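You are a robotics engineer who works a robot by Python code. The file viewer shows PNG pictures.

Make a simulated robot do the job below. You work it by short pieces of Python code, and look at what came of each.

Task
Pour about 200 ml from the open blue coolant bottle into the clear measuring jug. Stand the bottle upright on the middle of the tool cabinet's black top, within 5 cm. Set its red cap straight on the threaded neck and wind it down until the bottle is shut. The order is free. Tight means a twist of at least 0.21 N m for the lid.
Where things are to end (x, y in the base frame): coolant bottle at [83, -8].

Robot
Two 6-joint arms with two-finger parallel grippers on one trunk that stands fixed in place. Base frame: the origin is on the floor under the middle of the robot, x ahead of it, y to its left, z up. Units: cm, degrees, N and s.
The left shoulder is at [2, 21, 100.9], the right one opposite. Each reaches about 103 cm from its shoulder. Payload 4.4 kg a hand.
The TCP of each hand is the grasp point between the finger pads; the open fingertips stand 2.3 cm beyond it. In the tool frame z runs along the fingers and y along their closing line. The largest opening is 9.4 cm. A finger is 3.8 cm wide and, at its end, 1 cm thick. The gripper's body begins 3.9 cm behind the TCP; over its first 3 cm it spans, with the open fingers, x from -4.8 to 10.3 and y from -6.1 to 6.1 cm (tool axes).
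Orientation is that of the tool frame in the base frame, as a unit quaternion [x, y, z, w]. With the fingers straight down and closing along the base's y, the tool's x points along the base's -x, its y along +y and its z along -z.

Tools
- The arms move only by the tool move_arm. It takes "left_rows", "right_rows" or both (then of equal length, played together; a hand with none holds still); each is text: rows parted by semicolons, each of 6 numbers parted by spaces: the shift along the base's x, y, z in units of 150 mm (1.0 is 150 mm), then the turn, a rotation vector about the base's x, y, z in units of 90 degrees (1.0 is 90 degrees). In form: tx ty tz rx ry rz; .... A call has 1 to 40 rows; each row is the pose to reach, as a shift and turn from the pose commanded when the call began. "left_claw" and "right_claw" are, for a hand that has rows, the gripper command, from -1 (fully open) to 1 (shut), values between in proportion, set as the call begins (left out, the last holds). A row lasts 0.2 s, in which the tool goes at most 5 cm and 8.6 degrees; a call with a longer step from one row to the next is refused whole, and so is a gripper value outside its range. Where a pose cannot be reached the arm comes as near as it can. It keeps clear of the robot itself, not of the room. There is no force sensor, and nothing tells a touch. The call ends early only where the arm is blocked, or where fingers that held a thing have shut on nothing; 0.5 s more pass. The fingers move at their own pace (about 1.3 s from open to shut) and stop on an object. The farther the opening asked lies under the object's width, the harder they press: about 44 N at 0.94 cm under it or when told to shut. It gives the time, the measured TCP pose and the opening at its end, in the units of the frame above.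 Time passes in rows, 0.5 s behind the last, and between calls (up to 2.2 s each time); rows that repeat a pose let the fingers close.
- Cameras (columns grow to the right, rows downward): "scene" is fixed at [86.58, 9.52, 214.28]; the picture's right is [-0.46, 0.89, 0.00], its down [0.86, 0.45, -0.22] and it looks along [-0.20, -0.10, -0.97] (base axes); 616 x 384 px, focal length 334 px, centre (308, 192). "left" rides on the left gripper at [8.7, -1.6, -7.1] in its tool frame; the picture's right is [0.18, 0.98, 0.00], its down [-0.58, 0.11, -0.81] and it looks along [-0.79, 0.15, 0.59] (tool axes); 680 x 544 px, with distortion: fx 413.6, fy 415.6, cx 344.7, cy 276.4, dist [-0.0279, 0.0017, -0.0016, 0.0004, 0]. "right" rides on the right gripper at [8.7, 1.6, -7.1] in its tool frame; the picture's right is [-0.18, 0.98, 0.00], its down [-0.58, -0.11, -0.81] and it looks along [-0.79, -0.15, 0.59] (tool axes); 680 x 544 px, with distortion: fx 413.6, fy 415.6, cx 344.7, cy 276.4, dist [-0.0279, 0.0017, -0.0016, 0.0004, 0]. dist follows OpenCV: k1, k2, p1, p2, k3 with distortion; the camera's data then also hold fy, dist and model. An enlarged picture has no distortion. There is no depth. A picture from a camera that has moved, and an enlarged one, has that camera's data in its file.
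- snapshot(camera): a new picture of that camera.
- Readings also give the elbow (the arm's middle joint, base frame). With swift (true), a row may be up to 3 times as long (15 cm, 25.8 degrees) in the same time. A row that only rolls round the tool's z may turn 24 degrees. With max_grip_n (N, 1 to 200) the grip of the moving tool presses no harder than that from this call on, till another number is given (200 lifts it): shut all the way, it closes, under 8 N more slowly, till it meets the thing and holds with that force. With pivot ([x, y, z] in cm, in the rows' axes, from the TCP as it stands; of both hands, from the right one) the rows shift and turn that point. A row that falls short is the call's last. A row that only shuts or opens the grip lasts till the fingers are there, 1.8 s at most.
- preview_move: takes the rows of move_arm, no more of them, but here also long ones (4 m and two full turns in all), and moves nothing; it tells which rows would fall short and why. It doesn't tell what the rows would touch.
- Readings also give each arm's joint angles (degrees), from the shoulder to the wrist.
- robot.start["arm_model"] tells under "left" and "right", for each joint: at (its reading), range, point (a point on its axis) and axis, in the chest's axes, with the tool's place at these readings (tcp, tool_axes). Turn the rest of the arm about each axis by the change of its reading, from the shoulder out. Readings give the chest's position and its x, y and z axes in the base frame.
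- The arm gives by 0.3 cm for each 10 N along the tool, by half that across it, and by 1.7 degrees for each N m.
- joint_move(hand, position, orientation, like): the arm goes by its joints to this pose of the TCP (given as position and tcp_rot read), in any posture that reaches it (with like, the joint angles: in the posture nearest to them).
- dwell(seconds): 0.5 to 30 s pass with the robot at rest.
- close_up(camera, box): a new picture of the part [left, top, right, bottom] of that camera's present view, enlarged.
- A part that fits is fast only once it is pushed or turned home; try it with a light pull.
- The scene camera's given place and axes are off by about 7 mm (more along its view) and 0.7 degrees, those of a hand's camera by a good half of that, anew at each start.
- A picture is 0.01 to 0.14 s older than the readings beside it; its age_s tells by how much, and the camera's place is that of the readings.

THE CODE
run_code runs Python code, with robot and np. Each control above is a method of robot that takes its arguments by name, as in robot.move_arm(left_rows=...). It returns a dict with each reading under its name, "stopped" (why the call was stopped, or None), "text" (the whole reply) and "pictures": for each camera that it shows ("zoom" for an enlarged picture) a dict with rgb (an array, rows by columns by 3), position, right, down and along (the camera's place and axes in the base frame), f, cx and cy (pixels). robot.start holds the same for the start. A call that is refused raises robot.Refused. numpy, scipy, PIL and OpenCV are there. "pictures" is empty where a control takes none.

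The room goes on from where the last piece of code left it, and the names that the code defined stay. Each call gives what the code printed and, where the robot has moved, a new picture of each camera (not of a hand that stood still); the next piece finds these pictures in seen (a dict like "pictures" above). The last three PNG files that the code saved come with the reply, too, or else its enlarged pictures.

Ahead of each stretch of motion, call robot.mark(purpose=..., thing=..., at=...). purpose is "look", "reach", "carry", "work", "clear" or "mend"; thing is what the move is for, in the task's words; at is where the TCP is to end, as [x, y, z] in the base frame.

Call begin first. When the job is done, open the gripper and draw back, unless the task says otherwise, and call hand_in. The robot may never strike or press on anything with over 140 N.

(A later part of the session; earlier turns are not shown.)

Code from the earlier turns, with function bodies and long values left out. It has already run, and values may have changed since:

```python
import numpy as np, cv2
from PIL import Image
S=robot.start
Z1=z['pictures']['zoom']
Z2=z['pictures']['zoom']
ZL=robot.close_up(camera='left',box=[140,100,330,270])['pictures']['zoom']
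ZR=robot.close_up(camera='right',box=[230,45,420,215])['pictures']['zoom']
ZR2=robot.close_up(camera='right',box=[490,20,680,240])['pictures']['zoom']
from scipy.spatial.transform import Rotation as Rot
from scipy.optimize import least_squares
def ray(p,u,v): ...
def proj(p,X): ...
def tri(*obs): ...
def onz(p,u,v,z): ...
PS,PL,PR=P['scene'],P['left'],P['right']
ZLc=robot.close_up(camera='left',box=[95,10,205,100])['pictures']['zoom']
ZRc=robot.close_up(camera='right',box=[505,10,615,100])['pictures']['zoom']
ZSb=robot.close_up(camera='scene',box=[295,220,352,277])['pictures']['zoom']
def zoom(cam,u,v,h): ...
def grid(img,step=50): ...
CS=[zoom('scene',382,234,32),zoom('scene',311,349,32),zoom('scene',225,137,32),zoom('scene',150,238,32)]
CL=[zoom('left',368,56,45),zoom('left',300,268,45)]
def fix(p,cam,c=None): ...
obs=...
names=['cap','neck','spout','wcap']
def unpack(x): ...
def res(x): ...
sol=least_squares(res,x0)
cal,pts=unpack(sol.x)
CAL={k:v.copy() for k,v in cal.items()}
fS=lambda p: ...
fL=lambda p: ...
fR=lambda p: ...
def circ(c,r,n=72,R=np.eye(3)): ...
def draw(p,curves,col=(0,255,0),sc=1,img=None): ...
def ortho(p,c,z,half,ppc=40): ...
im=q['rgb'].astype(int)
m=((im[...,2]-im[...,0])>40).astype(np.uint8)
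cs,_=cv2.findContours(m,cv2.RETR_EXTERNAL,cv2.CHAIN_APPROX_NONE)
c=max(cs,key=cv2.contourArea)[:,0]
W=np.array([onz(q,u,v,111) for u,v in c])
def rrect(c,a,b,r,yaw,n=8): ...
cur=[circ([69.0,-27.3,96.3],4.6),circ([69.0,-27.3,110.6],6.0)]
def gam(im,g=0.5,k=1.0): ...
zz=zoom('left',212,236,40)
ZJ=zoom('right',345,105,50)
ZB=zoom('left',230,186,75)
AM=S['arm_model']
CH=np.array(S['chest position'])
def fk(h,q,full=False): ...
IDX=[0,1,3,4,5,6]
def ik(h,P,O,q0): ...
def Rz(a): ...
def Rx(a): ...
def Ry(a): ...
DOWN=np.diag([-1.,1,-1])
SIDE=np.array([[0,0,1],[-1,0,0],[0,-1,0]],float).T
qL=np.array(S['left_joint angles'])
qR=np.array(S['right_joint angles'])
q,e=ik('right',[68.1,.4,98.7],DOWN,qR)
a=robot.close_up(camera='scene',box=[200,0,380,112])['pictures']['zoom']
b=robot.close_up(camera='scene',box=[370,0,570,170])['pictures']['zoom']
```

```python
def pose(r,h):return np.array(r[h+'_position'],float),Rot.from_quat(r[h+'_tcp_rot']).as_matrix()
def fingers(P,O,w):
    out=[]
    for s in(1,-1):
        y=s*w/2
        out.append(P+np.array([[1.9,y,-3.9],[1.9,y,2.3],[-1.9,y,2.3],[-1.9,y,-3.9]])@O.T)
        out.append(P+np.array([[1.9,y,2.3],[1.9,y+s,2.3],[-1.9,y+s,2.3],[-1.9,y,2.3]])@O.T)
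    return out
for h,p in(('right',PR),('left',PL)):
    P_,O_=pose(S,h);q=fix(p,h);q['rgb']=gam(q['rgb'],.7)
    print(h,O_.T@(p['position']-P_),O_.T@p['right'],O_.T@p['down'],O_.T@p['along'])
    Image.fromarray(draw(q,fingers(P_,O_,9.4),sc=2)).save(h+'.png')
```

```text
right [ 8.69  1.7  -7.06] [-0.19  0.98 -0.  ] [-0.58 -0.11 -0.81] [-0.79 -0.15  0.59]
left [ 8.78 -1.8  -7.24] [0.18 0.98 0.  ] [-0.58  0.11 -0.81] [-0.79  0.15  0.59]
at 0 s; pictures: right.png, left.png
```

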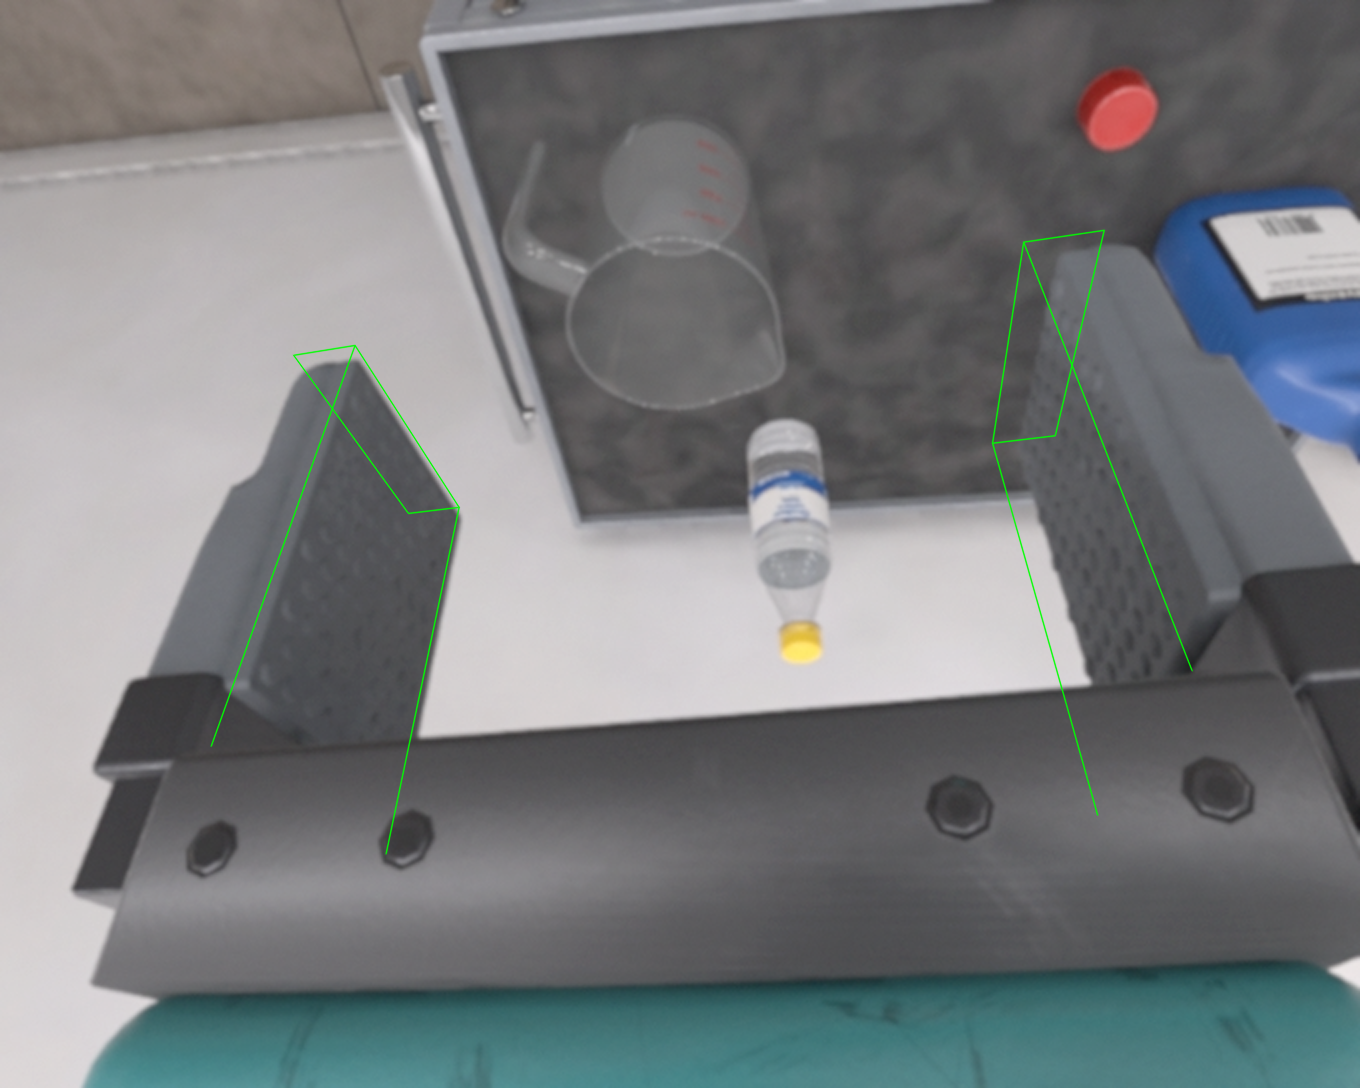

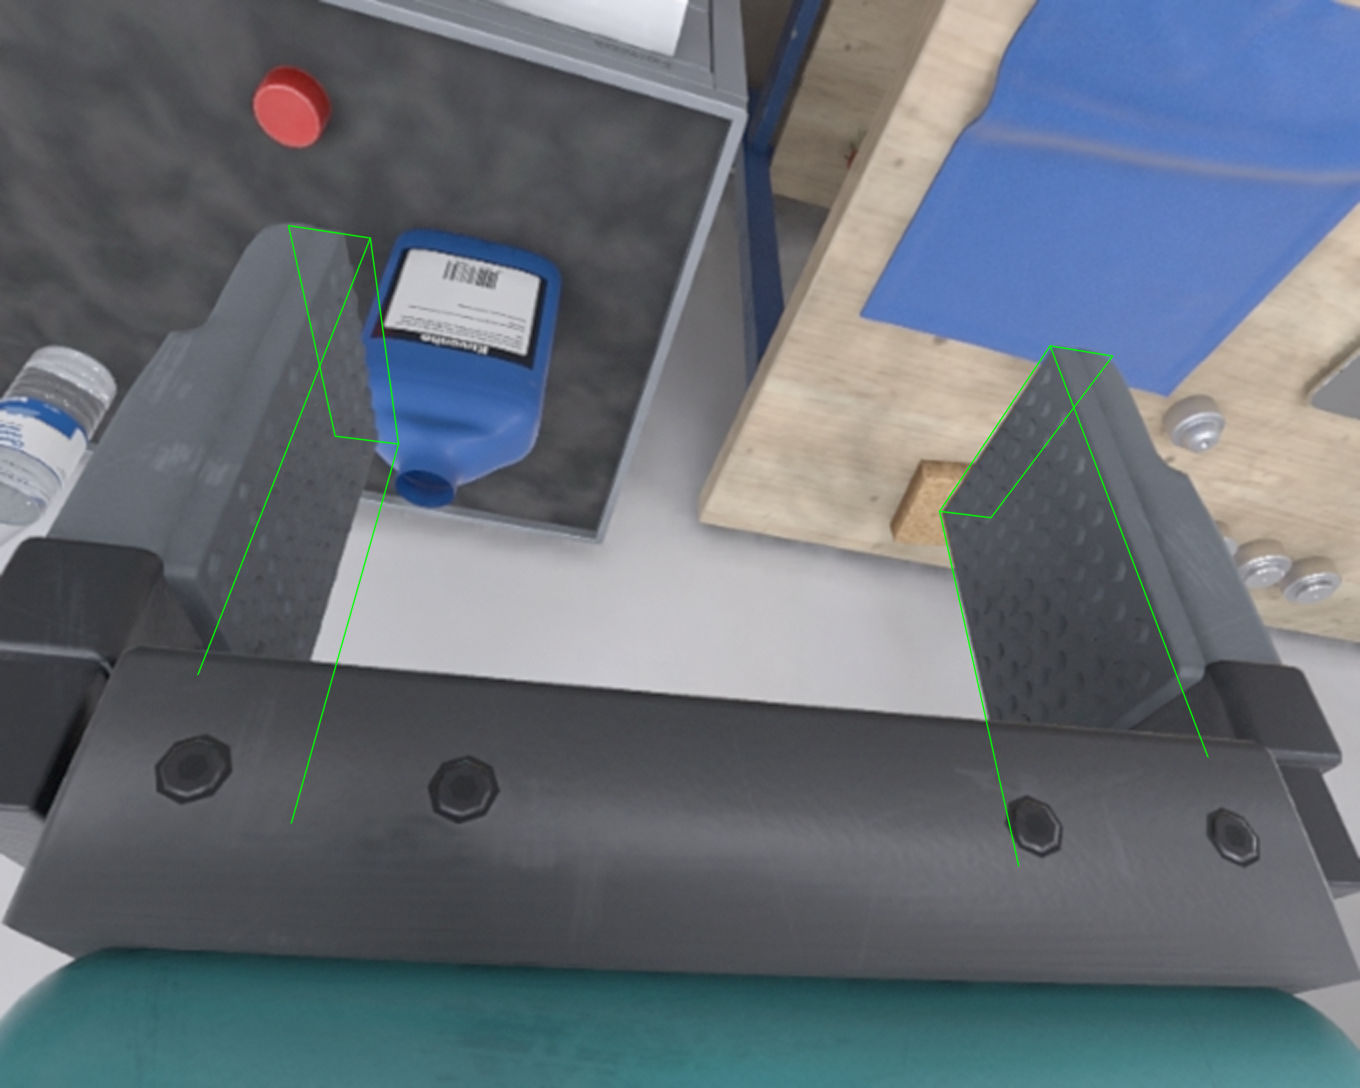

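```python
CMD={'left':(np.array([48.43,21.66,141.5]),DOWN.copy()),'right':(np.array([48.27,-22.0,140.88]),DOWN.copy())}
LOG=[]
def rows_of(h,poses):
    P0,O0=CMD[h];out=[];prev=np.zeros(3)
    for P_,O_ in poses:
        rv=Rot.from_matrix(O_@O0.T).as_rotvec();n=np.linalg.norm(rv)
        if n>1e-6:
            alt=rv/n*(n-2*np.pi)
            if np.linalg.norm(alt-prev)<np.linalg.norm(rv-prev):rv=alt
        prev=rv
        out.append(' '.join('%.5f'%v for v in np.r_[(np.array(P_)-P0)/15,np.degrees(rv)/90]))
    return '; '.join(out)
def bez(pts,s):
    p=np.array(pts,float)
    while len(p)>1:p=p[:-1]*(1-s)+p[1:]*s
    return p[0]
def slerp(O0,O1,s):return Rot.from_rotvec(Rot.from_matrix(O1@O0.T).as_rotvec()*s).as_matrix()@O0
def sm(s):s=np.clip(s,0,1);return s*s*(3-2*s)
def timed(f,v=4.0,w=7.5,ramp=3,nmin=2):
    ss=np.linspace(0,1,401);ps=[f(s) for s in ss]
    d=[max(np.linalg.norm(b[0]-a[0])/v,np.degrees(Rot.from_matrix(b[1]@a[1].T).magnitude())/w)+1e-9 for a,b in zip(ps,ps[1:])]
    c=np.r_[0,np.cumsum(d)];n=nmin
    while True:
        k=np.arange(n)+.5;sp=np.minimum(1,np.minimum(k,n-k)/ramp)
        if sp.sum()>=c[-1]:break
        n+=1
    u=np.cumsum(sp)/sp.sum()*c[-1]
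    return [f(s) for s in np.interp(u,c,ss)]
def curve(h,pts,O1=None,turn=(0,1),**k):
    P0,O0=CMD[h];O1=O0 if O1 is None else O1
    return timed(lambda s:(bez([P0]+list(pts),s),slerp(O0,O1,np.clip((s-turn[0])/(turn[1]-turn[0]),0,1))),**k)
def report(r,h):
    P_,O_=pose(r,h)
    print('t',r['t'],h,'stopped',r['stopped'],'pos',P_,'err',P_-CMD[h][0],'rot err',np.degrees(Rot.from_matrix(O_@CMD[h][1].T).as_rotvec()),'w',r[h+'_gripper_width'],'q',r[h+'_joint angles'])
def go(h,poses,claw=None,**k):
    a={h+'_rows':rows_of(h,poses)}
    if claw is not None:a[h+'_claw']=claw
    r=robot.move_arm(**a,**k);CMD[h]=(np.array(poses[-1][0],float),poses[-1][1].copy());LOG.append((r,dict(CMD)));report(r,h)
    if r['stopped']:print(r['text'])
    return r
def prev(h,poses):
    r=robot.preview_move(**{h+'_rows':rows_of(h,poses)});print(len(poses),r['text']);return r
def claw_for(w):return 1-2*w/9.4
ps=curve('right',[[62,-6,130],[68.1,.4,120],[68.1,.4,106]])
prev('right',ps)
robot.mark(purpose='reach',thing='red cap',at=[68.1,.4,98.9])
r=go('right',ps,claw=claw_for(7.0));print(r['text'],r['pictures'].keys())
```

```text
16 every row is in reach
t 3.6 right stopped None pos [ 68.14   0.46 105.97] err [ 0.04  0.06 -0.03] rot err [0. 0. 0.] w 7.02 q [-28.2, 46.9, 0.0, 76.2, -19.0, 67.8, 37.2]
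t: 3.6
left_position: [48.49, 21.78, 141.47]
left_tcp_rot: [-0.001, 1.0, 0.0, 0.0]
left_gripper_width: 9.4
left_joint angles: [-30.3, 11.9, 0.0, 72.2, -17.9, 105.6, 26.9]
left_elbow: [13.56, 29.94, 145.53]
right_position: [68.14, 0.46, 105.97]
right_tcp_rot: [0.0, 1.0, 0.0, 0.0]
right_gripper_width: 7.02
right_joint angles: [-28.2, 46.9, 0.0, 76.2, -19.0, 67.8, 37.2]
right_elbow: [34.67, -14.85, 134.51]
right joints allow a turn about the tool's z of: [130.0, -210.0]
chest position: [0.04, 0.07, 100.82]
chest axes: [[1.0, 0.0, 0.0], [0.0, 1.0, 0.0], [0.0, 0.0, 1.0]] dict_keys([])
at 4 s; pictures: scene, right
```

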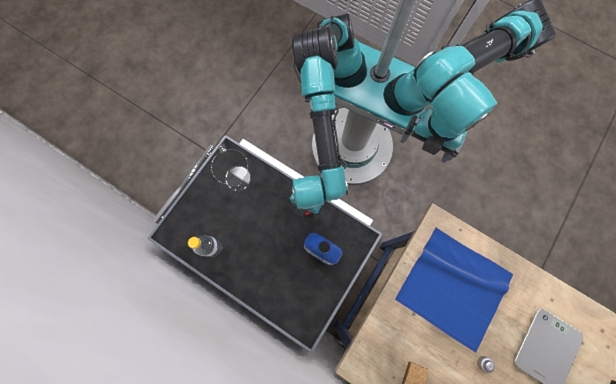

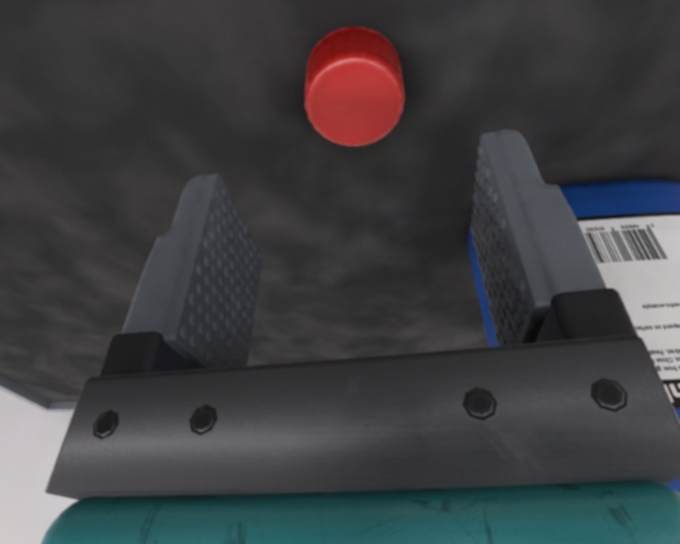

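```python
R1=seen['right'];r1=r
Zc1=zoom('right',355,86,75)
Zf1=zoom('right',225,215,55);Zf2=zoom('right',490,175,60);Zk1=zoom('right',60,390,45)
Zbar1=zoom('right',620,240,48)
print(R1['position'],R1['right'],R1['down'],R1['along'],Zc1['position'])
cur=[circ([68.09,.43,z],2.0) for z in (98.2,96.3)]
Image.fromarray(np.hstack([draw(fR(Zc1),cur),Zk1['rgb']])).save('a.png')
Image.fromarray(np.hstack([gam(Zf1['rgb'],.8,2),gam(Zf2['rgb'],.8,2)])).save('b.png')
```

```text
[ 59.45   1.93 113.  ] [ 0.18  0.98 -0.  ] [ 0.58 -0.11  0.81] [ 0.79 -0.15 -0.59] [ 59.45   1.93 113.  ]
at 4 s; pictures: a.png, b.png
```

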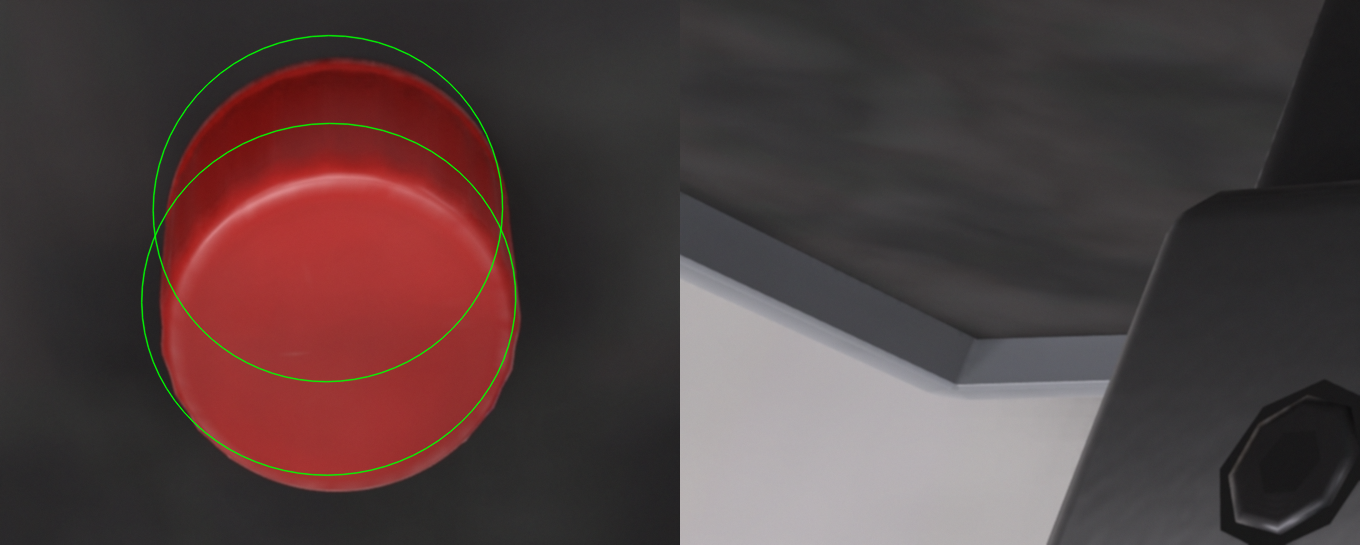

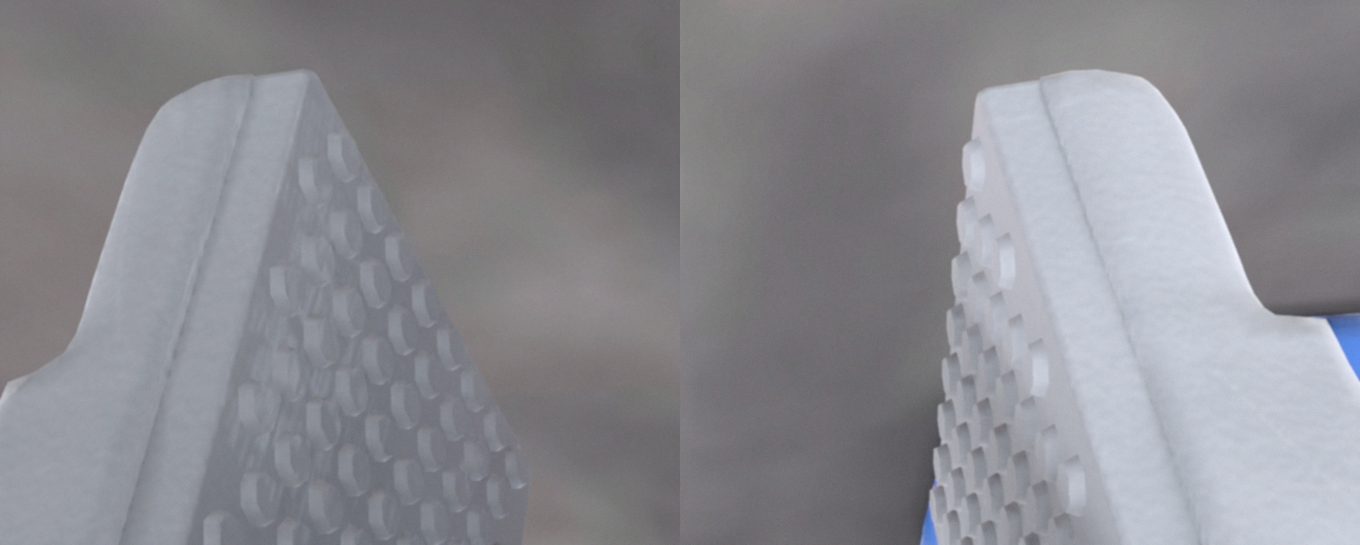

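```python
from scipy.spatial import ConvexHull
def nomcam(h):
    s=1 if h=='right' else -1
    al=np.array([-0.7920,-0.1480*s,0.5923]);al/=np.linalg.norm(al)
    rt=np.cross(al,[0,0,1.]);rt/=np.linalg.norm(rt);dn=np.cross(al,rt)
    return dict(position=np.array([8.7,1.62*s,-7.1]),right=rt,down=dn,along=al)
print(nomcam('right'),DOWN.T@R1['along']*100)
def toolcam(p,h):q=dict(p);q.update(nomcam(h));return q
def redcontour(p,n=40):
    im=cv2.GaussianBlur(p['rgb'],(0,0),1).astype(float);m=((im[...,0]-im[...,1])/(im[...,0]+im[...,1]+1)>0.36).astype(np.uint8)
    cs,_=cv2.findContours(m,cv2.RETR_EXTERNAL,cv2.CHAIN_APPROX_NONE);c=max(cs,key=cv2.contourArea)[:,0].astype(float)+.5
    return c[np.linspace(0,len(c)-1,n).astype(int)]
def hulld(uv,c):
    e=ConvexHull(uv).equations;return (c@e[:,:2].T+e[:,2]).max(1)
def capshape(c,r,h,R=np.eye(3)):
    z=R[:,2];c=np.array(c)
    return np.vstack([circ(c,r-.2,48,R),circ(c-.06*z,r-.06,48,R),circ(c-.2*z,r,48,R),circ(c-h*z,r,48,R)])
OBS=[(n,cam,{'scene':'S','left':'L0','right':'R0'}[cam],p,u,v) for n,cam,p,u,v in obs if n!='cap']
OBS+=[('FR','right','R1',Zk1,957-680,385),('FRb','right','R1',Zk1,976-680,338)]
SIL=[('scene','S',Z1,redcontour(Z1)),('left','L0',ZLc,redcontour(ZLc)),('right','R0',ZRc,redcontour(ZRc)),('right','R1',Zc1,redcontour(Zc1))]
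FING=[('right',PR,9.4,-1,1,179.5,180.5),('right',PR,9.4,-1,-1,230.5,259),('right',ZR2,9.4,1,1,263,270),
('right',Zf1,7.02,-1,1,312,69),('right',Zf1,7.02,-1,-1,529,468),('right',Zf2,7.02,1,1,299,89),
('left',ZL,9.4,-1,1,138,53),('left',PL,9.4,1,1,525.5,174),('left',PL,9.4,1,-1,471,257)]
PAR=dict(scene=CAL['scene'],left=CAL['left'],right=CAL['right'],cab=sol.x[18:25],capd=np.array([2.,1.9]),fing=np.array([1.85,.05,2.25]))
for n in names:PAR[n]=pts[n]
def view(p,cam,v,par=None):
    par=PAR if par is None else par
    q=fix(p,cam,par[cam])
    if 'v'+v in par:q=fix(q,cam,par['v'+v])
    return q
def allpts(par):
    cx,cy,z,a,b,th,h=par['cab']
    e1=np.array([np.cos(th),np.sin(th),0]);e2=np.array([-np.sin(th),np.cos(th),0]);c=np.array([cx,cy,z])
    pts={'NL':c-a*e1+b*e2,'FL':c+a*e1+b*e2,'NR':c-a*e1-b*e2,'FR':c+a*e1-b*e2}
    for k in list(pts):pts[k+'b']=pts[k]-[0,0,h]
    pts.update(par);return pts
EXTRA=[]
def BA():
    global PAR,CAL
    for v in set([o[2] for o in OBS]+[s[1] for s in SIL]):
        if v!='S':PAR.setdefault('v'+v,np.zeros(6))
    keys=list(PAR);sz=np.cumsum([0]+[len(PAR[k]) for k in keys])
    up=lambda x:{k:x[sz[i]:sz[i+1]] for i,k in enumerate(keys)}
    def res(x):
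        par=up(x);pts=allpts(par);r=[]
        for n,cam,vw,p,u,v in OBS:
            r+=list((proj(view(p,cam,vw,par),pts[n])[0]-[u,v])/p['f']/(0.0008 if n not in('spout','wcap') else 0.003))
        for cam,p,w,sy,sx,u,v in FING:
            a,d,b=par['fing'];r+=list((proj(fix(toolcam(p,cam),cam,par[cam]),[sx*a,sy*(w/2+d),b])[0]-[u,v])/p['f']/.003)
        for cam,vw,p,c in SIL:
            r+=list(hulld(proj(view(p,cam,vw,par),capshape(par['cap'],*par['capd'])),c)/p['f']/.003)
        for f in EXTRA:r+=list(f(par))
        r+=list(par['scene']/[.4,.4,.8,.45,.45,.45])+list(par['left']/.25)+list(par['right']/.25)
        r+=list((par['fing']-[1.85,.05,2.25])/[.06,.05,.06])
        for k in keys:
            if k[0]=='v':r+=list(par[k]/[.06,.06,.06,.05,.05,.05])
        r+=[(par['cab'][0]-83)/.5,(par['cab'][1]+8)/.5,(par['cab'][2]-par['cab'][6]-par['cap'][2]+par['capd'][1])/.15]
        return np.array(r)
    s=least_squares(res,np.concatenate([PAR[k] for k in keys]),loss='soft_l1',f_scale=2)
    PAR=up(s.x);sd=up(np.sqrt(np.diag(np.linalg.pinv(s.jac.T@s.jac))))
    CAL={k:PAR[k] for k in CAL}
    print('cost',s.cost)
    for k in keys:print(k,PAR[k],'+-',sd[k])
    print(s.fun[:2*len(OBS)+2*len(FING)])
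BA()
```

```text
{'position': array([ 8.7 ,  1.62, -7.1 ]), 'right': array([-0.18,  0.98,  0.  ]), 'down': array([-0.58, -0.11, -0.81]), 'along': array([-0.79, -0.15,  0.59])} [-79.3  -14.81  59.1 ]
cost 31.11208967284218
scene [0.02 0.08 0.53 0.04 0.41 0.29] +- [0.3  0.32 0.26 0.16 0.15 0.12]
left [-0.08  0.08  0.29  0.16  0.01 -0.02] +- [0.04 0.06 0.11 0.12 0.11 0.12]
right [-0.35 -0.18  0.03 -0.49  0.26 -0.11] +- [0.03 0.06 0.12 0.13 0.11 0.1 ]
cab [83.18 -8.08 96.87 22.19 33.13 -0.1   1.  ] +- [0.13 0.08 0.18 0.06 0.08 0.   0.05]
capd [1.92 2.13] +- [0.02 0.07]
fing [1.86 0.09 2.23] +- [0.02 0.04 0.06]
cap [68.18  0.37 98.37] +- [0.11 0.06 0.16]
neck [ 78.74  11.39 117.1 ] +- [0.15 0.08 0.15]
spout [ 73.45 -21.38 110.66] +- [0.3  0.15 0.38]
wcap [ 94.77 -22.27 117.43] +- [0.33 0.19 0.3 ]
vR1 [-0.   -0.02  0.    0.03  0.01  0.02] +- [0.05 0.06 0.06 0.05 0.05 0.05]
vL0 [-0.01 -0.01  0.01  0.   -0.    0.01] +- [0.06 0.06 0.06 0.05 0.05 0.05]
vR0 [ 0.01  0.02 -0.02 -0.04  0.   -0.03] +- [0.06 0.06 0.06 0.05 0.05 0.05]
[ 0.43 -0.72  0.24 -0.15  0.54 -0.95  0.35 -0.15 -0.28  0.43 -0.87 -0.91  0.23  0.13  0.62  0.88  1.15  0.66 -1.27  0.7  -0.01 -0.01  0.    0.   -0.34 -0.09
  0.14 -0.07  0.2   0.08 -0.13  0.06 -0.18 -0.38  0.21 -0.11  0.11 -0.74  0.31 -0.12 -0.21  0.02 -0.21  0.13  0.13  0.3  -0.19  0.2  -0.21  0.83  0.53 -0.24
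 -0.32 -0.68]
at 4 s; pictures: none, as the robot has not moved
```

```python
robot.mark(purpose='reach',thing='red cap',at=[68.2,.4,98.9])
r=go('right',curve('right',[[68.15,.38,98.92]],v=2.5,ramp=2))
R2=robot.snapshot(camera='right')['pictures']['right'];Zc2=zoom('right',350,235,105)
uv=proj(fR(Zc2),capshape(PAR['cap'],*PAR['capd']));d=hulld(uv,redcontour(Zc2));print('fit px',d.min(),d.max(),Zc2['f'])
Image.fromarray(draw(fR(Zc2),[circ(PAR['cap']-[0,0,k],1.92) for k in(.2,2.13)])).save('a.png')
if r['stopped'] is None and np.abs(d).max()/Zc2['f']*12<0.25:
    r=go('right',[CMD['right']],claw=1,max_grip_n=25)
```

```text
t 4.9 right stopped None pos [68.17  0.27 98.96] err [ 0.02 -0.11  0.04] rot err [0. 0. 0.] w 7.02 q [-26.3, 49.9, 0.0, 81.4, -20.9, 59.6, 38.7]
fit px -105.42141904502114 23.384034967575474 1063.8
at 5 s; pictures: scene, right, a.png
```

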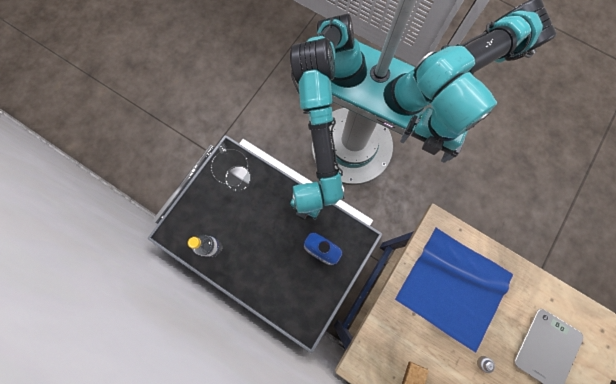

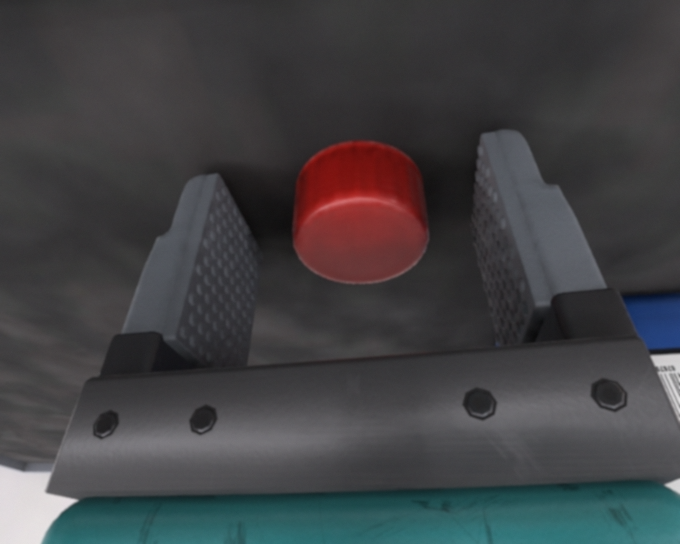

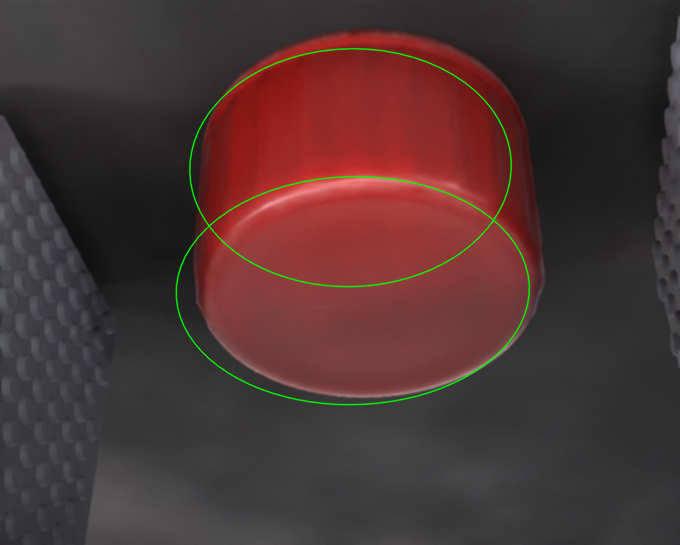

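```python
def redcontour(p,n=40,th=22):
    im=cv2.GaussianBlur(p['rgb'],(0,0),1).astype(np.float32);d=im[...,0]-im[...,1]
    mx=cv2.dilate(d,np.ones((13,13),np.uint8))
    m=((d>0.5*mx)&(d>12)&(mx>th)).astype(np.uint8);m=cv2.morphologyEx(m,cv2.MORPH_CLOSE,np.ones((7,7),np.uint8))
    cs,_=cv2.findContours(m,cv2.RETR_EXTERNAL,cv2.CHAIN_APPROX_NONE);c=max(cs,key=cv2.contourArea)[:,0].astype(float)+.5
    return c[np.linspace(0,len(c)-1,n).astype(int)]
SIL=[(a,b,p,redcontour(p)) for a,b,p,c in SIL]+[('right','R2',Zc2,redcontour(Zc2))]
print(Zc2['position']+[8.7,-1.62,-7.1],fk('right',r['right_joint angles'])[0])
BA()
def cap_in_tool(p,c=None):
    c=redcontour(p) if c is None else c;q=fR(toolcam(p,'right'))
    s=least_squares(lambda x:hulld(proj(q,capshape(x,*PAR['capd'],R=DOWN)),c),[0,0,.5],loss='soft_l1');return s.x,np.abs(s.fun).max()
print(cap_in_tool(Zc1),cap_in_tool(Zc2))
```

```text
[68.13  0.44 98.71] [68.27  0.36 98.88]
cost 23.876981036429267
scene [0.12 0.06 0.33 0.05 0.42 0.25] +- [0.31 0.32 0.24 0.16 0.15 0.12]
left [-0.11  0.08  0.31  0.19  0.13  0.03] +- [0.04 0.06 0.11 0.11 0.11 0.11]
right [-0.34 -0.18  0.06 -0.46  0.22 -0.11] +- [0.03 0.06 0.11 0.11 0.11 0.1 ]
cab [83.17 -8.01 96.8  22.2  33.21 -0.1   1.01] +- [0.12 0.07 0.16 0.05 0.07 0.   0.05]
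capd [1.94 2.16] +- [0.01 0.03]
fing [1.86 0.09 2.23] +- [0.02 0.04 0.06]
cap [68.29  0.43 98.14] +- [0.1  0.05 0.13]
neck [ 78.68  11.51 117.1 ] +- [0.14 0.07 0.14]
spout [ 73.4  -21.38 110.65] +- [0.3  0.15 0.37]
wcap [ 94.77 -22.27 117.37] +- [0.32 0.18 0.3 ]
vR1 [ 0.06 -0.07 -0.01  0.03  0.    0.03] +- [0.05 0.05 0.05 0.05 0.05 0.05]
vL0 [ 0.01 -0.01  0.01  0.01  0.01  0.01] +- [0.06 0.06 0.06 0.05 0.05 0.05]
vR0 [ 0.01  0.01 -0.02 -0.03  0.02 -0.03] +- [0.06 0.06 0.06 0.05 0.05 0.05]
vR2 [-0.1   0.07  0.02 -0.01 -0.01 -0.  ] +- [0.05 0.06 0.05 0.05 0.05 0.05]
[-0.04  0.03  0.26 -0.19 -0.05 -0.36  0.21 -0.24  0.04  0.08 -1.11 -0.82  0.16 -0.04  1.06  0.95  0.9   0.61 -0.82  0.64  0.    0.   -0.   -0.   -0.5  -0.13
  0.21 -0.11  0.08  0.03 -0.05  0.03 -0.35 -0.19  0.17 -0.21  0.08 -0.73  0.29 -0.1  -0.07 -0.03 -0.19  0.14  0.16  0.3  -0.16  0.18 -0.24  0.85  0.43 -0.23
 -0.42 -0.72]
(array([-0.16,  0.05,  7.71]), np.float64(3.847728337595953)) (array([-0.11,  0.13,  0.62]), np.float64(4.674421067612968))
at 5 s; pictures: none, as the robot has not moved
```

```python
r=go('right',[(np.array([68.26,.45,98.88]),DOWN)]*4,claw=1,max_grip_n=25)
Zc3=zoom('right',350,225,105);print(cap_in_tool(Zc3))
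# pour plan
TZ=95.95;BH=117.1-TZ
JUG=np.array([69.2,-27.2]);RIM=110.6
G=np.array([0,2.55,9.0])   # TCP in bottle frame
LIP=np.array([0,-1.75,BH])
def pour_pose(th,yaw,back,zl):
    Rb=Rz(yaw)@Rx(th);lip=np.r_[JUG,0]+Rz(yaw)@[0,back,0]+[0,0,zl]
    return lip+Rb@(G-LIP),Rb@SIDE
for yaw in(15,30,40):
    q=np.array([4.3,61,0,42,68,93,75])
    for th,zl in((20,125),(40,123),(60,119.5),(80,117),(100,115),(115,114.5)):
        P_,O_=pour_pose(th,yaw,2,zl);q,e=ik('left',P_,O_,q);print(yaw,th,P_,q,round(e,2),fk('left',q,True)[2][3])
```

```text
t 6.2 right stopped None pos [68.3   0.36 98.84] err [ 0.04 -0.09 -0.04] rot err [0.   0.11 0.  ] w 4.5 q [-26.4, 50.2, 0.0, 81.1, -20.8, 59.7, 38.7]
(array([-0.04,  0.01,  0.58]), np.float64(10.446358954331117))
15 20 [ 66.56 -17.35 115.05] [-27.71  43.16   0.    75.95  62.37  37.39  85.39] 0.0 [ 33.    16.49 135.8 ]
15 40 [ 65.81 -14.54 116.46] [-32.12  40.41   0.    75.38  26.72  41.28 118.16] 0.0 [ 30.35  15.63 137.87]
15 60 [ 65.4  -13.03 117.15] [-35.45  42.08   0.    70.69   3.64  55.95 137.36] 0.0 [ 30.05  13.26 137.68]
15 80 [ 65.39 -12.99 119.12] [-38.84  48.3    0.    57.74  -9.89  78.66 145.73] 0.0 [ 31.36   8.48 135.26]
15 100 [ 65.78 -14.43 121.34] [-41.94  63.     0.    29.68 -20.95 108.88 144.36] 0.0 [ 34.41  -0.26 127.31]
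15 115 [ 66.3  -16.39 123.53] [-44.35  64.96   0.    30.05 -30.64 115.   143.09] 4.07 [ 33.58  -2.41 126.49]
30 20 [ 64.1  -18.37 115.05] [-31.16  39.17   0.    85.21  75.66  18.71  78.51] 0.0 [ 30.03  16.68 138.24]
30 40 [ 62.65 -15.85 116.46] [-37.69  35.78   0.    88.54  12.65  22.71 143.04] 0.0 [ 26.31  15.6  140.63]
30 60 [ 61.86 -14.49 117.15] [-39.81  37.6    0.    82.49  -6.16  44.83 161.  ] 0.0 [ 26.45  13.77 140.25]
30 80 [ 61.84 -14.46 119.12] [-41.95  44.33   0.    67.05 -12.33  72.92 165.15] 0.0 [ 28.52   9.16 137.71]
30 100 [ 62.59 -15.75 121.34] [-43.74  58.29   0.    39.63 -17.28 105.65 163.43] 0.0 [ 32.34   1.03 130.57]
30 115 [ 63.6  -17.51 123.53] [-45.24  61.87   0.    35.6  -23.16 115.   162.04] 4.59 [ 32.44  -1.44 128.64]
40 20 [ 62.65 -19.39 115.05] [-31.75  38.07   0.    89.43 104.57   9.37  53.39] 0.0 [ 29.3   16.94 138.81]
40 40 [ 60.78 -17.16 116.46] [-31.13  34.48   0.    93.6  164.   -14.16  -8.54] 3.03 [ 27.59  18.96 140.14]
40 60 [ 59.77 -15.96 117.15] [-32.31  36.54   0.    82.77 164.   -42.8  -10.42] 2.1 [ 28.35  17.44 139.52]
40 80 [ 59.74 -15.93 119.12] [-33.69  43.62   0.    64.5  164.   -73.8  -12.73] 0.77 [ 31.35  13.32 136.66]
40 100 [ 60.7  -17.07 121.34] [ -35.27   58.17    0.     33.62  160.61 -109.3   -16.62] 0.0 [ 36.24   5.58 129.01]
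40 115 [ 62.   -18.62 123.53] [ -36.22   58.99    0.     33.57  157.34 -115.    -17.  ] 6.02 [ 36.08   4.67 128.7 ]
at 7 s; pictures: scene, right, 037_zoom.png
```

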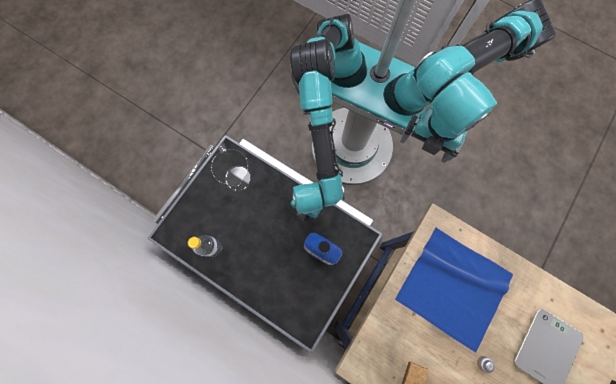

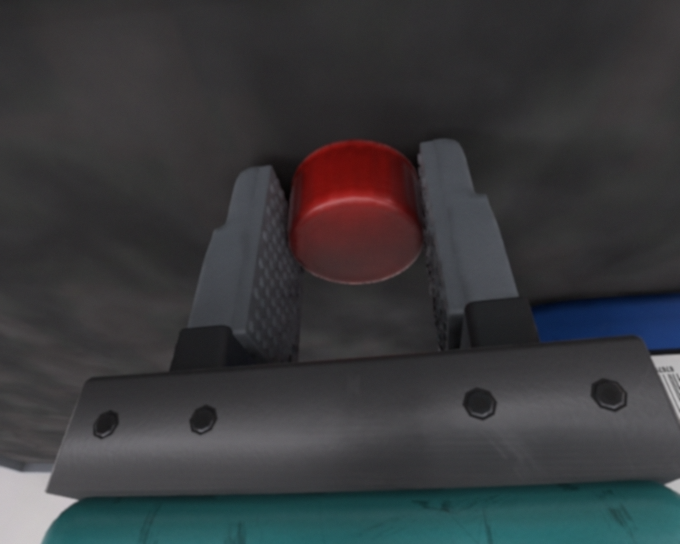

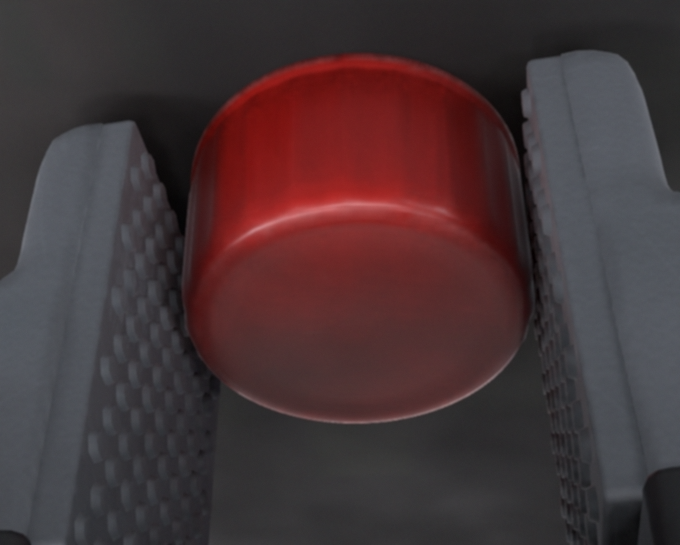

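```python
PROF=np.array([[0,5.3,2.4,4],[.7,5.8,2.85,4],[7,5.85,2.9,4],[13.5,5.85,2.95,4],[15.3,5.7,2.7,4],[16.3,5.2,2.15,3.5],[17.2,4.1,1.95,3],[18.2,2.9,1.85,2.4],[19.1,1.85,1.78,2],[BH,1.75,1.75,2]])
def ring(z,n=48,inset=0):
    a,b,e=[np.interp(z,PROF[:,0],PROF[:,k]) for k in(1,2,3)];t=np.linspace(0,2*np.pi,n+1);a-=inset;b-=inset
    return np.stack([b*np.sign(np.cos(t))*abs(np.cos(t))**(2/e),a*np.sign(np.sin(t))*abs(np.sin(t))**(2/e),0*t+z],1)
def bottle(B,Rb,zs=None):return [B+ring(z)@Rb.T for z in (PROF[:,0] if zs is None else zs)]
def bottle_of(P_,O_):Rb=O_@SIDE.T;return P_-Rb@G,Rb
B0=np.r_[PAR['neck'][:2],TZ]
Image.fromarray(np.hstack([draw(fL(ZL),bottle(B0,Rz(-4.5))),draw(fR(ZR2),bottle(B0,Rz(-4.5)))])).save('a.png')
def camat(h,P_,O_,p):
    q=fix(toolcam(p,h),h);q['position']=P_+O_@q['position']
    for k in('right','down','along'):q[k]=O_@q[k]
    return q
jug=[circ([*JUG,96.3],4.8),circ([*JUG,RIM],5.85),circ([*JUG,99],5)]
ims=[]
for P_,yaw,pit in(([50,-24,123],30,18),([48,-24,128],28,14),([49,-32,127],-15,18),([47,-26,118],33,28)):
    O_=Rz(yaw)@Ry(-pit)@DOWN;q=camat('right',np.array(P_,float),O_,seen['right'])
    im=draw(q,jug);im=draw(q,bottle(*bottle_of(*pour_pose(65,13,2,119))),(0,160,255),img=im);ims.append(im)
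    print(ik('right',P_,O_,qR))
Image.fromarray(np.vstack([np.hstack(ims[:2]),np.hstack(ims[2:])])).save('b.png')
```

```text
(array([-19.15,   3.16,   0.  , 108.42, -17.73,  58.14,  -5.53]), np.float64(1.6707430964328212e-14))
(array([-22.74,   1.7 ,   0.  , 102.82, -18.05,  69.86,  -2.  ]), np.float64(1.0458757254962798e-11))
(array([-16.  ,  -0.25,   0.  , 106.66, -30.93,  65.56,  38.93]), np.float64(1.1164372121706815e-13))
(array([-13.7 ,  -2.35,   0.  , 121.13, -13.8 ,  40.2 , -14.52]), np.float64(2.286714383198176e-14))
at 7 s; pictures: a.png, b.png
```

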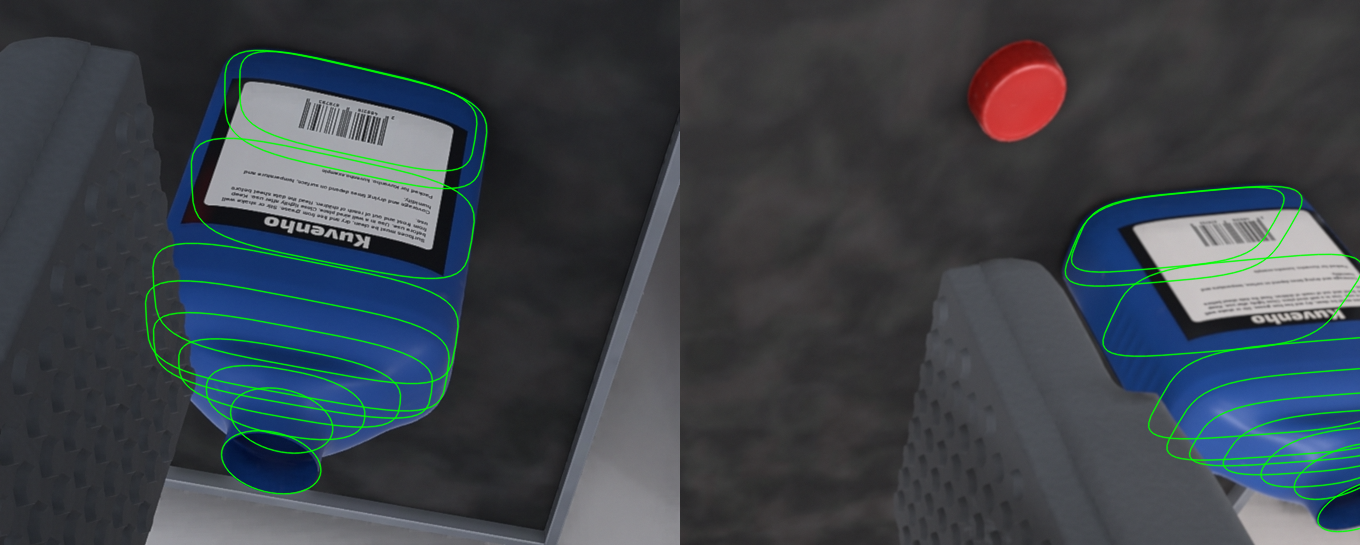

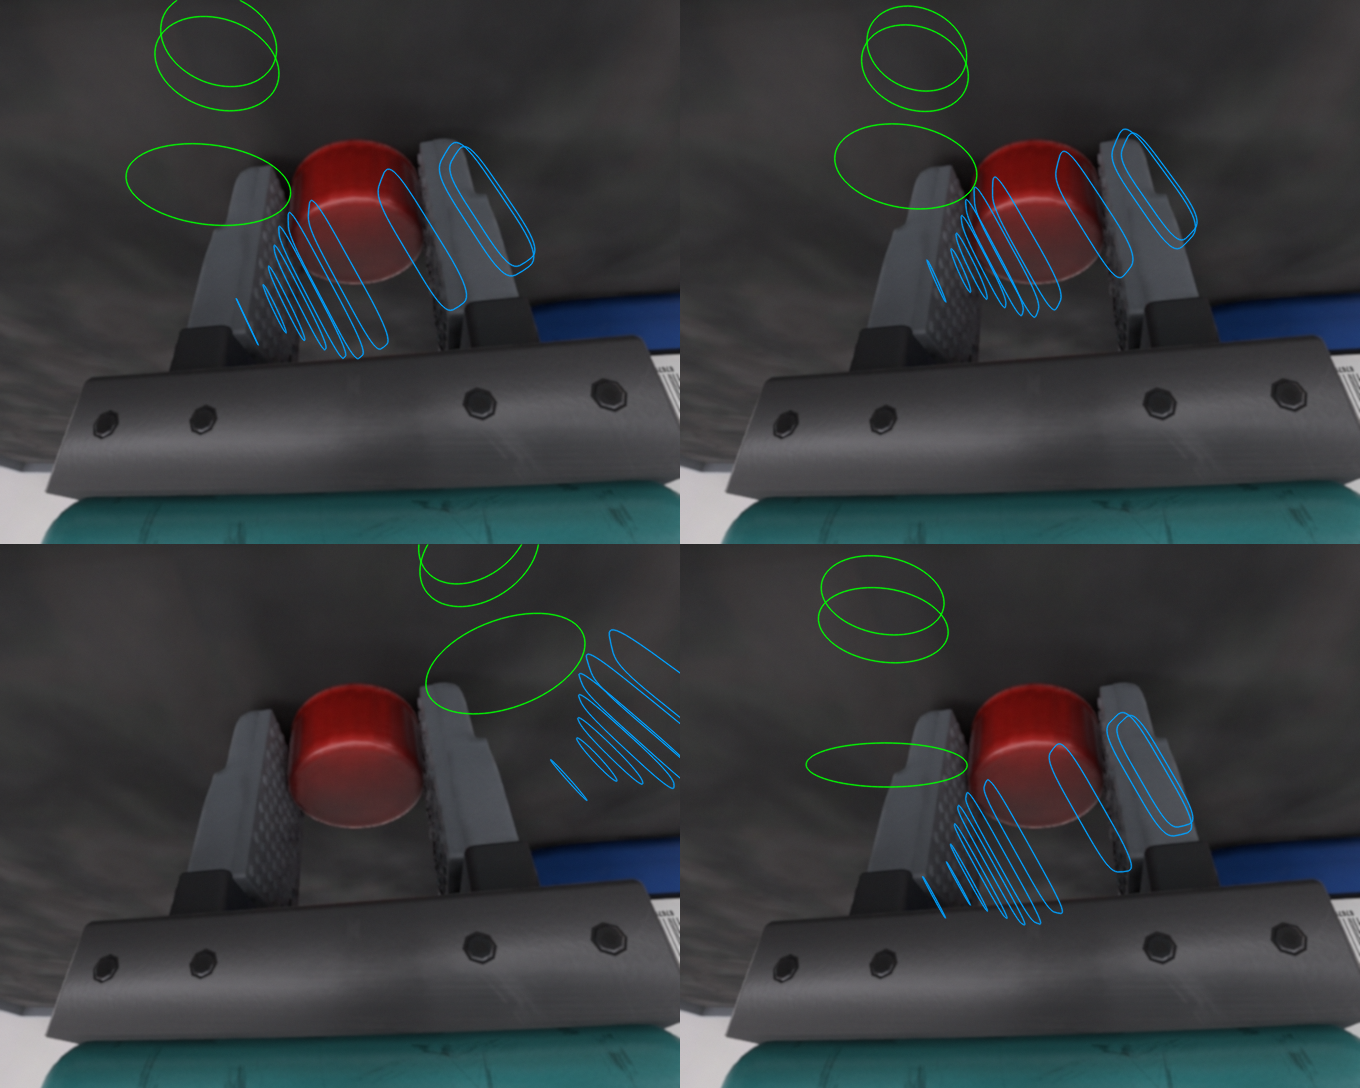

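```python
PROF=np.array([[0,5.3,2.4,4],[.7,5.8,2.85,4],[7,5.85,2.9,4],[13.5,5.85,2.95,4],[15.5,5.75,2.7,4],[16.6,5.25,2.15,3.5],[17.6,4.1,1.95,3],[18.6,2.9,1.85,2.4],[19.4,1.85,1.78,2],[BH,1.75,1.75,2]])
ims=[]
for P_,yaw,pit in(([48,-22,124],42,15),([47,-25,122],48,17),([48,-29,123],-22,12),([47,-27,120],-26,15)):
    O_=Rz(yaw)@Ry(-pit)@DOWN;q=camat('right',np.array(P_,float),O_,seen['right'])
    im=draw(q,jug);im=draw(q,bottle(*bottle_of(*pour_pose(65,13,2,119))),(0,160,255),img=im);im=draw(q,bottle(B0,Rz(-4.5)),(255,255,0),img=im);ims.append(im)
    qq=ik('right',P_,O_,qR)[0];print(qq,fk('right',qq,True)[2][3:].ravel())
Image.fromarray(np.vstack([np.hstack(ims[:2]),np.hstack(ims[2:])])).save('b.png')
q=np.array([4.3,61,0,42,68,93,75])
for th,zl in((20,125),(60,119.5),(100,115)):
    P_,O_=pour_pose(th,13,2,zl);q,e=ik('left',P_,O_,q);_,_,pp,ax=fk('left',q,True);print(th,pp[3:].ravel(),pp[5]-7*ax[5])
```

```text
[-22.08   2.76   0.   107.42 -14.75  63.81 -16.03] [  7.92 -34.6  145.32  19.55 -30.08 146.72  44.6  -25.07 141.1   45.94 -23.85 134.34]
[-17.19   0.79   0.   110.3  -11.65  60.64 -27.8 ] [  6.57 -35.59 145.16  18.55 -31.95 146.03  43.54 -28.85 138.93  44.91 -27.33 132.23]
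[-17.85   1.84   0.   110.65 -29.18  66.73  49.42] [  7.37 -35.26 145.18  19.29 -31.4  145.81  44.59 -27.62 140.31  45.94 -28.17 133.47]
[-19.92   1.22   0.   118.22 -34.2   60.83  60.63] [  6.83 -35.26 145.24  18.43 -30.53 144.57  42.88 -24.99 137.1   44.51 -25.79 130.34]
20 [ 33.48  16.37 135.36  44.49  10.35 135.43  63.17  -1.06 121.11  64.65  -7.47 118.72] [ 64.2   -3.27 127.67]
60 [ 30.59  13.08 137.22  40.87   6.15 139.14  63.92  -4.28 132.48  64.7   -7.69 126.42] [ 60.09  -9.59 134.97]
100 [ 34.79  -0.67 126.51  43.71  -6.82 132.82  66.92 -17.32 138.78  66.65 -16.13 131.88] [ 62.55 -22.72 138.02]
at 7 s; pictures: b.png
```

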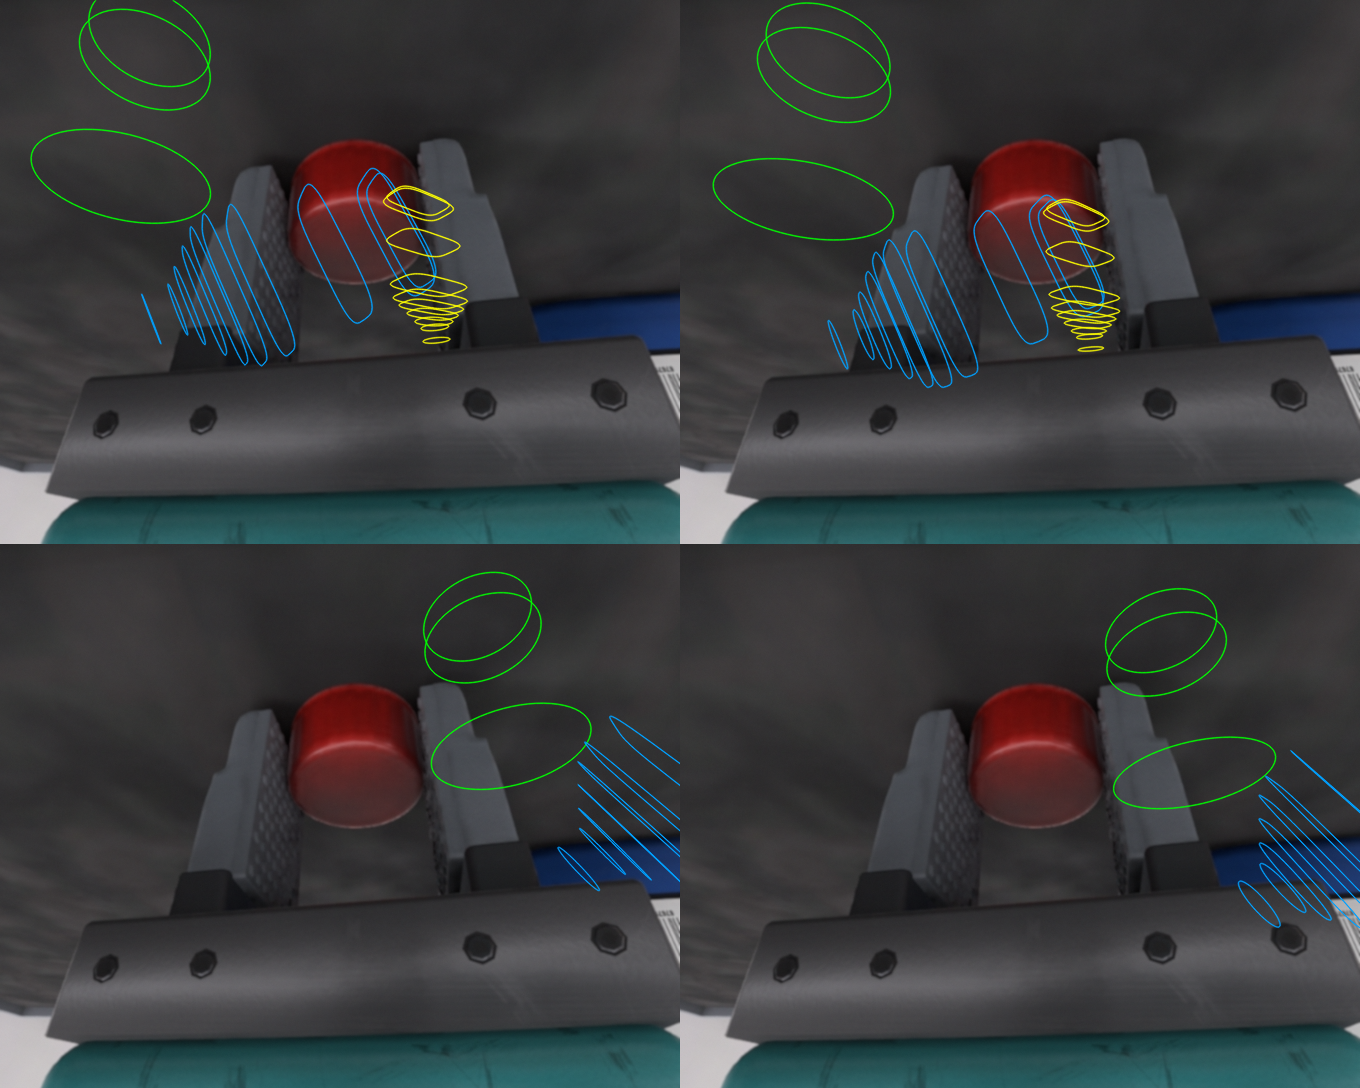

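```python
PW=np.array([47,-29,123.5]);OW=Rz(53)@Ry(-13.5)@DOWN
ps=curve('right',[[68.26,.45,112],[54,-8,123],PW],OW,turn=(.1,1))
prev('right',ps)
robot.mark(purpose='carry',thing='red cap',at=list(PW))
r=go('right',ps)
Zc4=zoom('right',350,225,105);print(cap_in_tool(Zc4))
ZJ0=robot.close_up(camera='right',box=[45,0,232,150])['pictures']['zoom']
ZJw=robot.close_up(camera='right',box=[0,0,330,264])['pictures']['zoom']
Image.fromarray(np.hstack([gam(ZJ0['rgb'],.9,1.8),draw(fR(ZJw),jug)])).save('a.png')
```

```text
16 every row is in reach
t 10.2 right stopped None pos [ 47.   -29.   123.63] err [0.   0.   0.13] rot err [0.09 0.19 0.15] w 3.85 q [-13.3, 1.3, 0.0, 105.3, -11.4, 68.1, -37.5]
(array([-0.04, -0.01,  0.59]), np.float64(21.60401828662401))
at 10 s; pictures: scene, right, a.png
```

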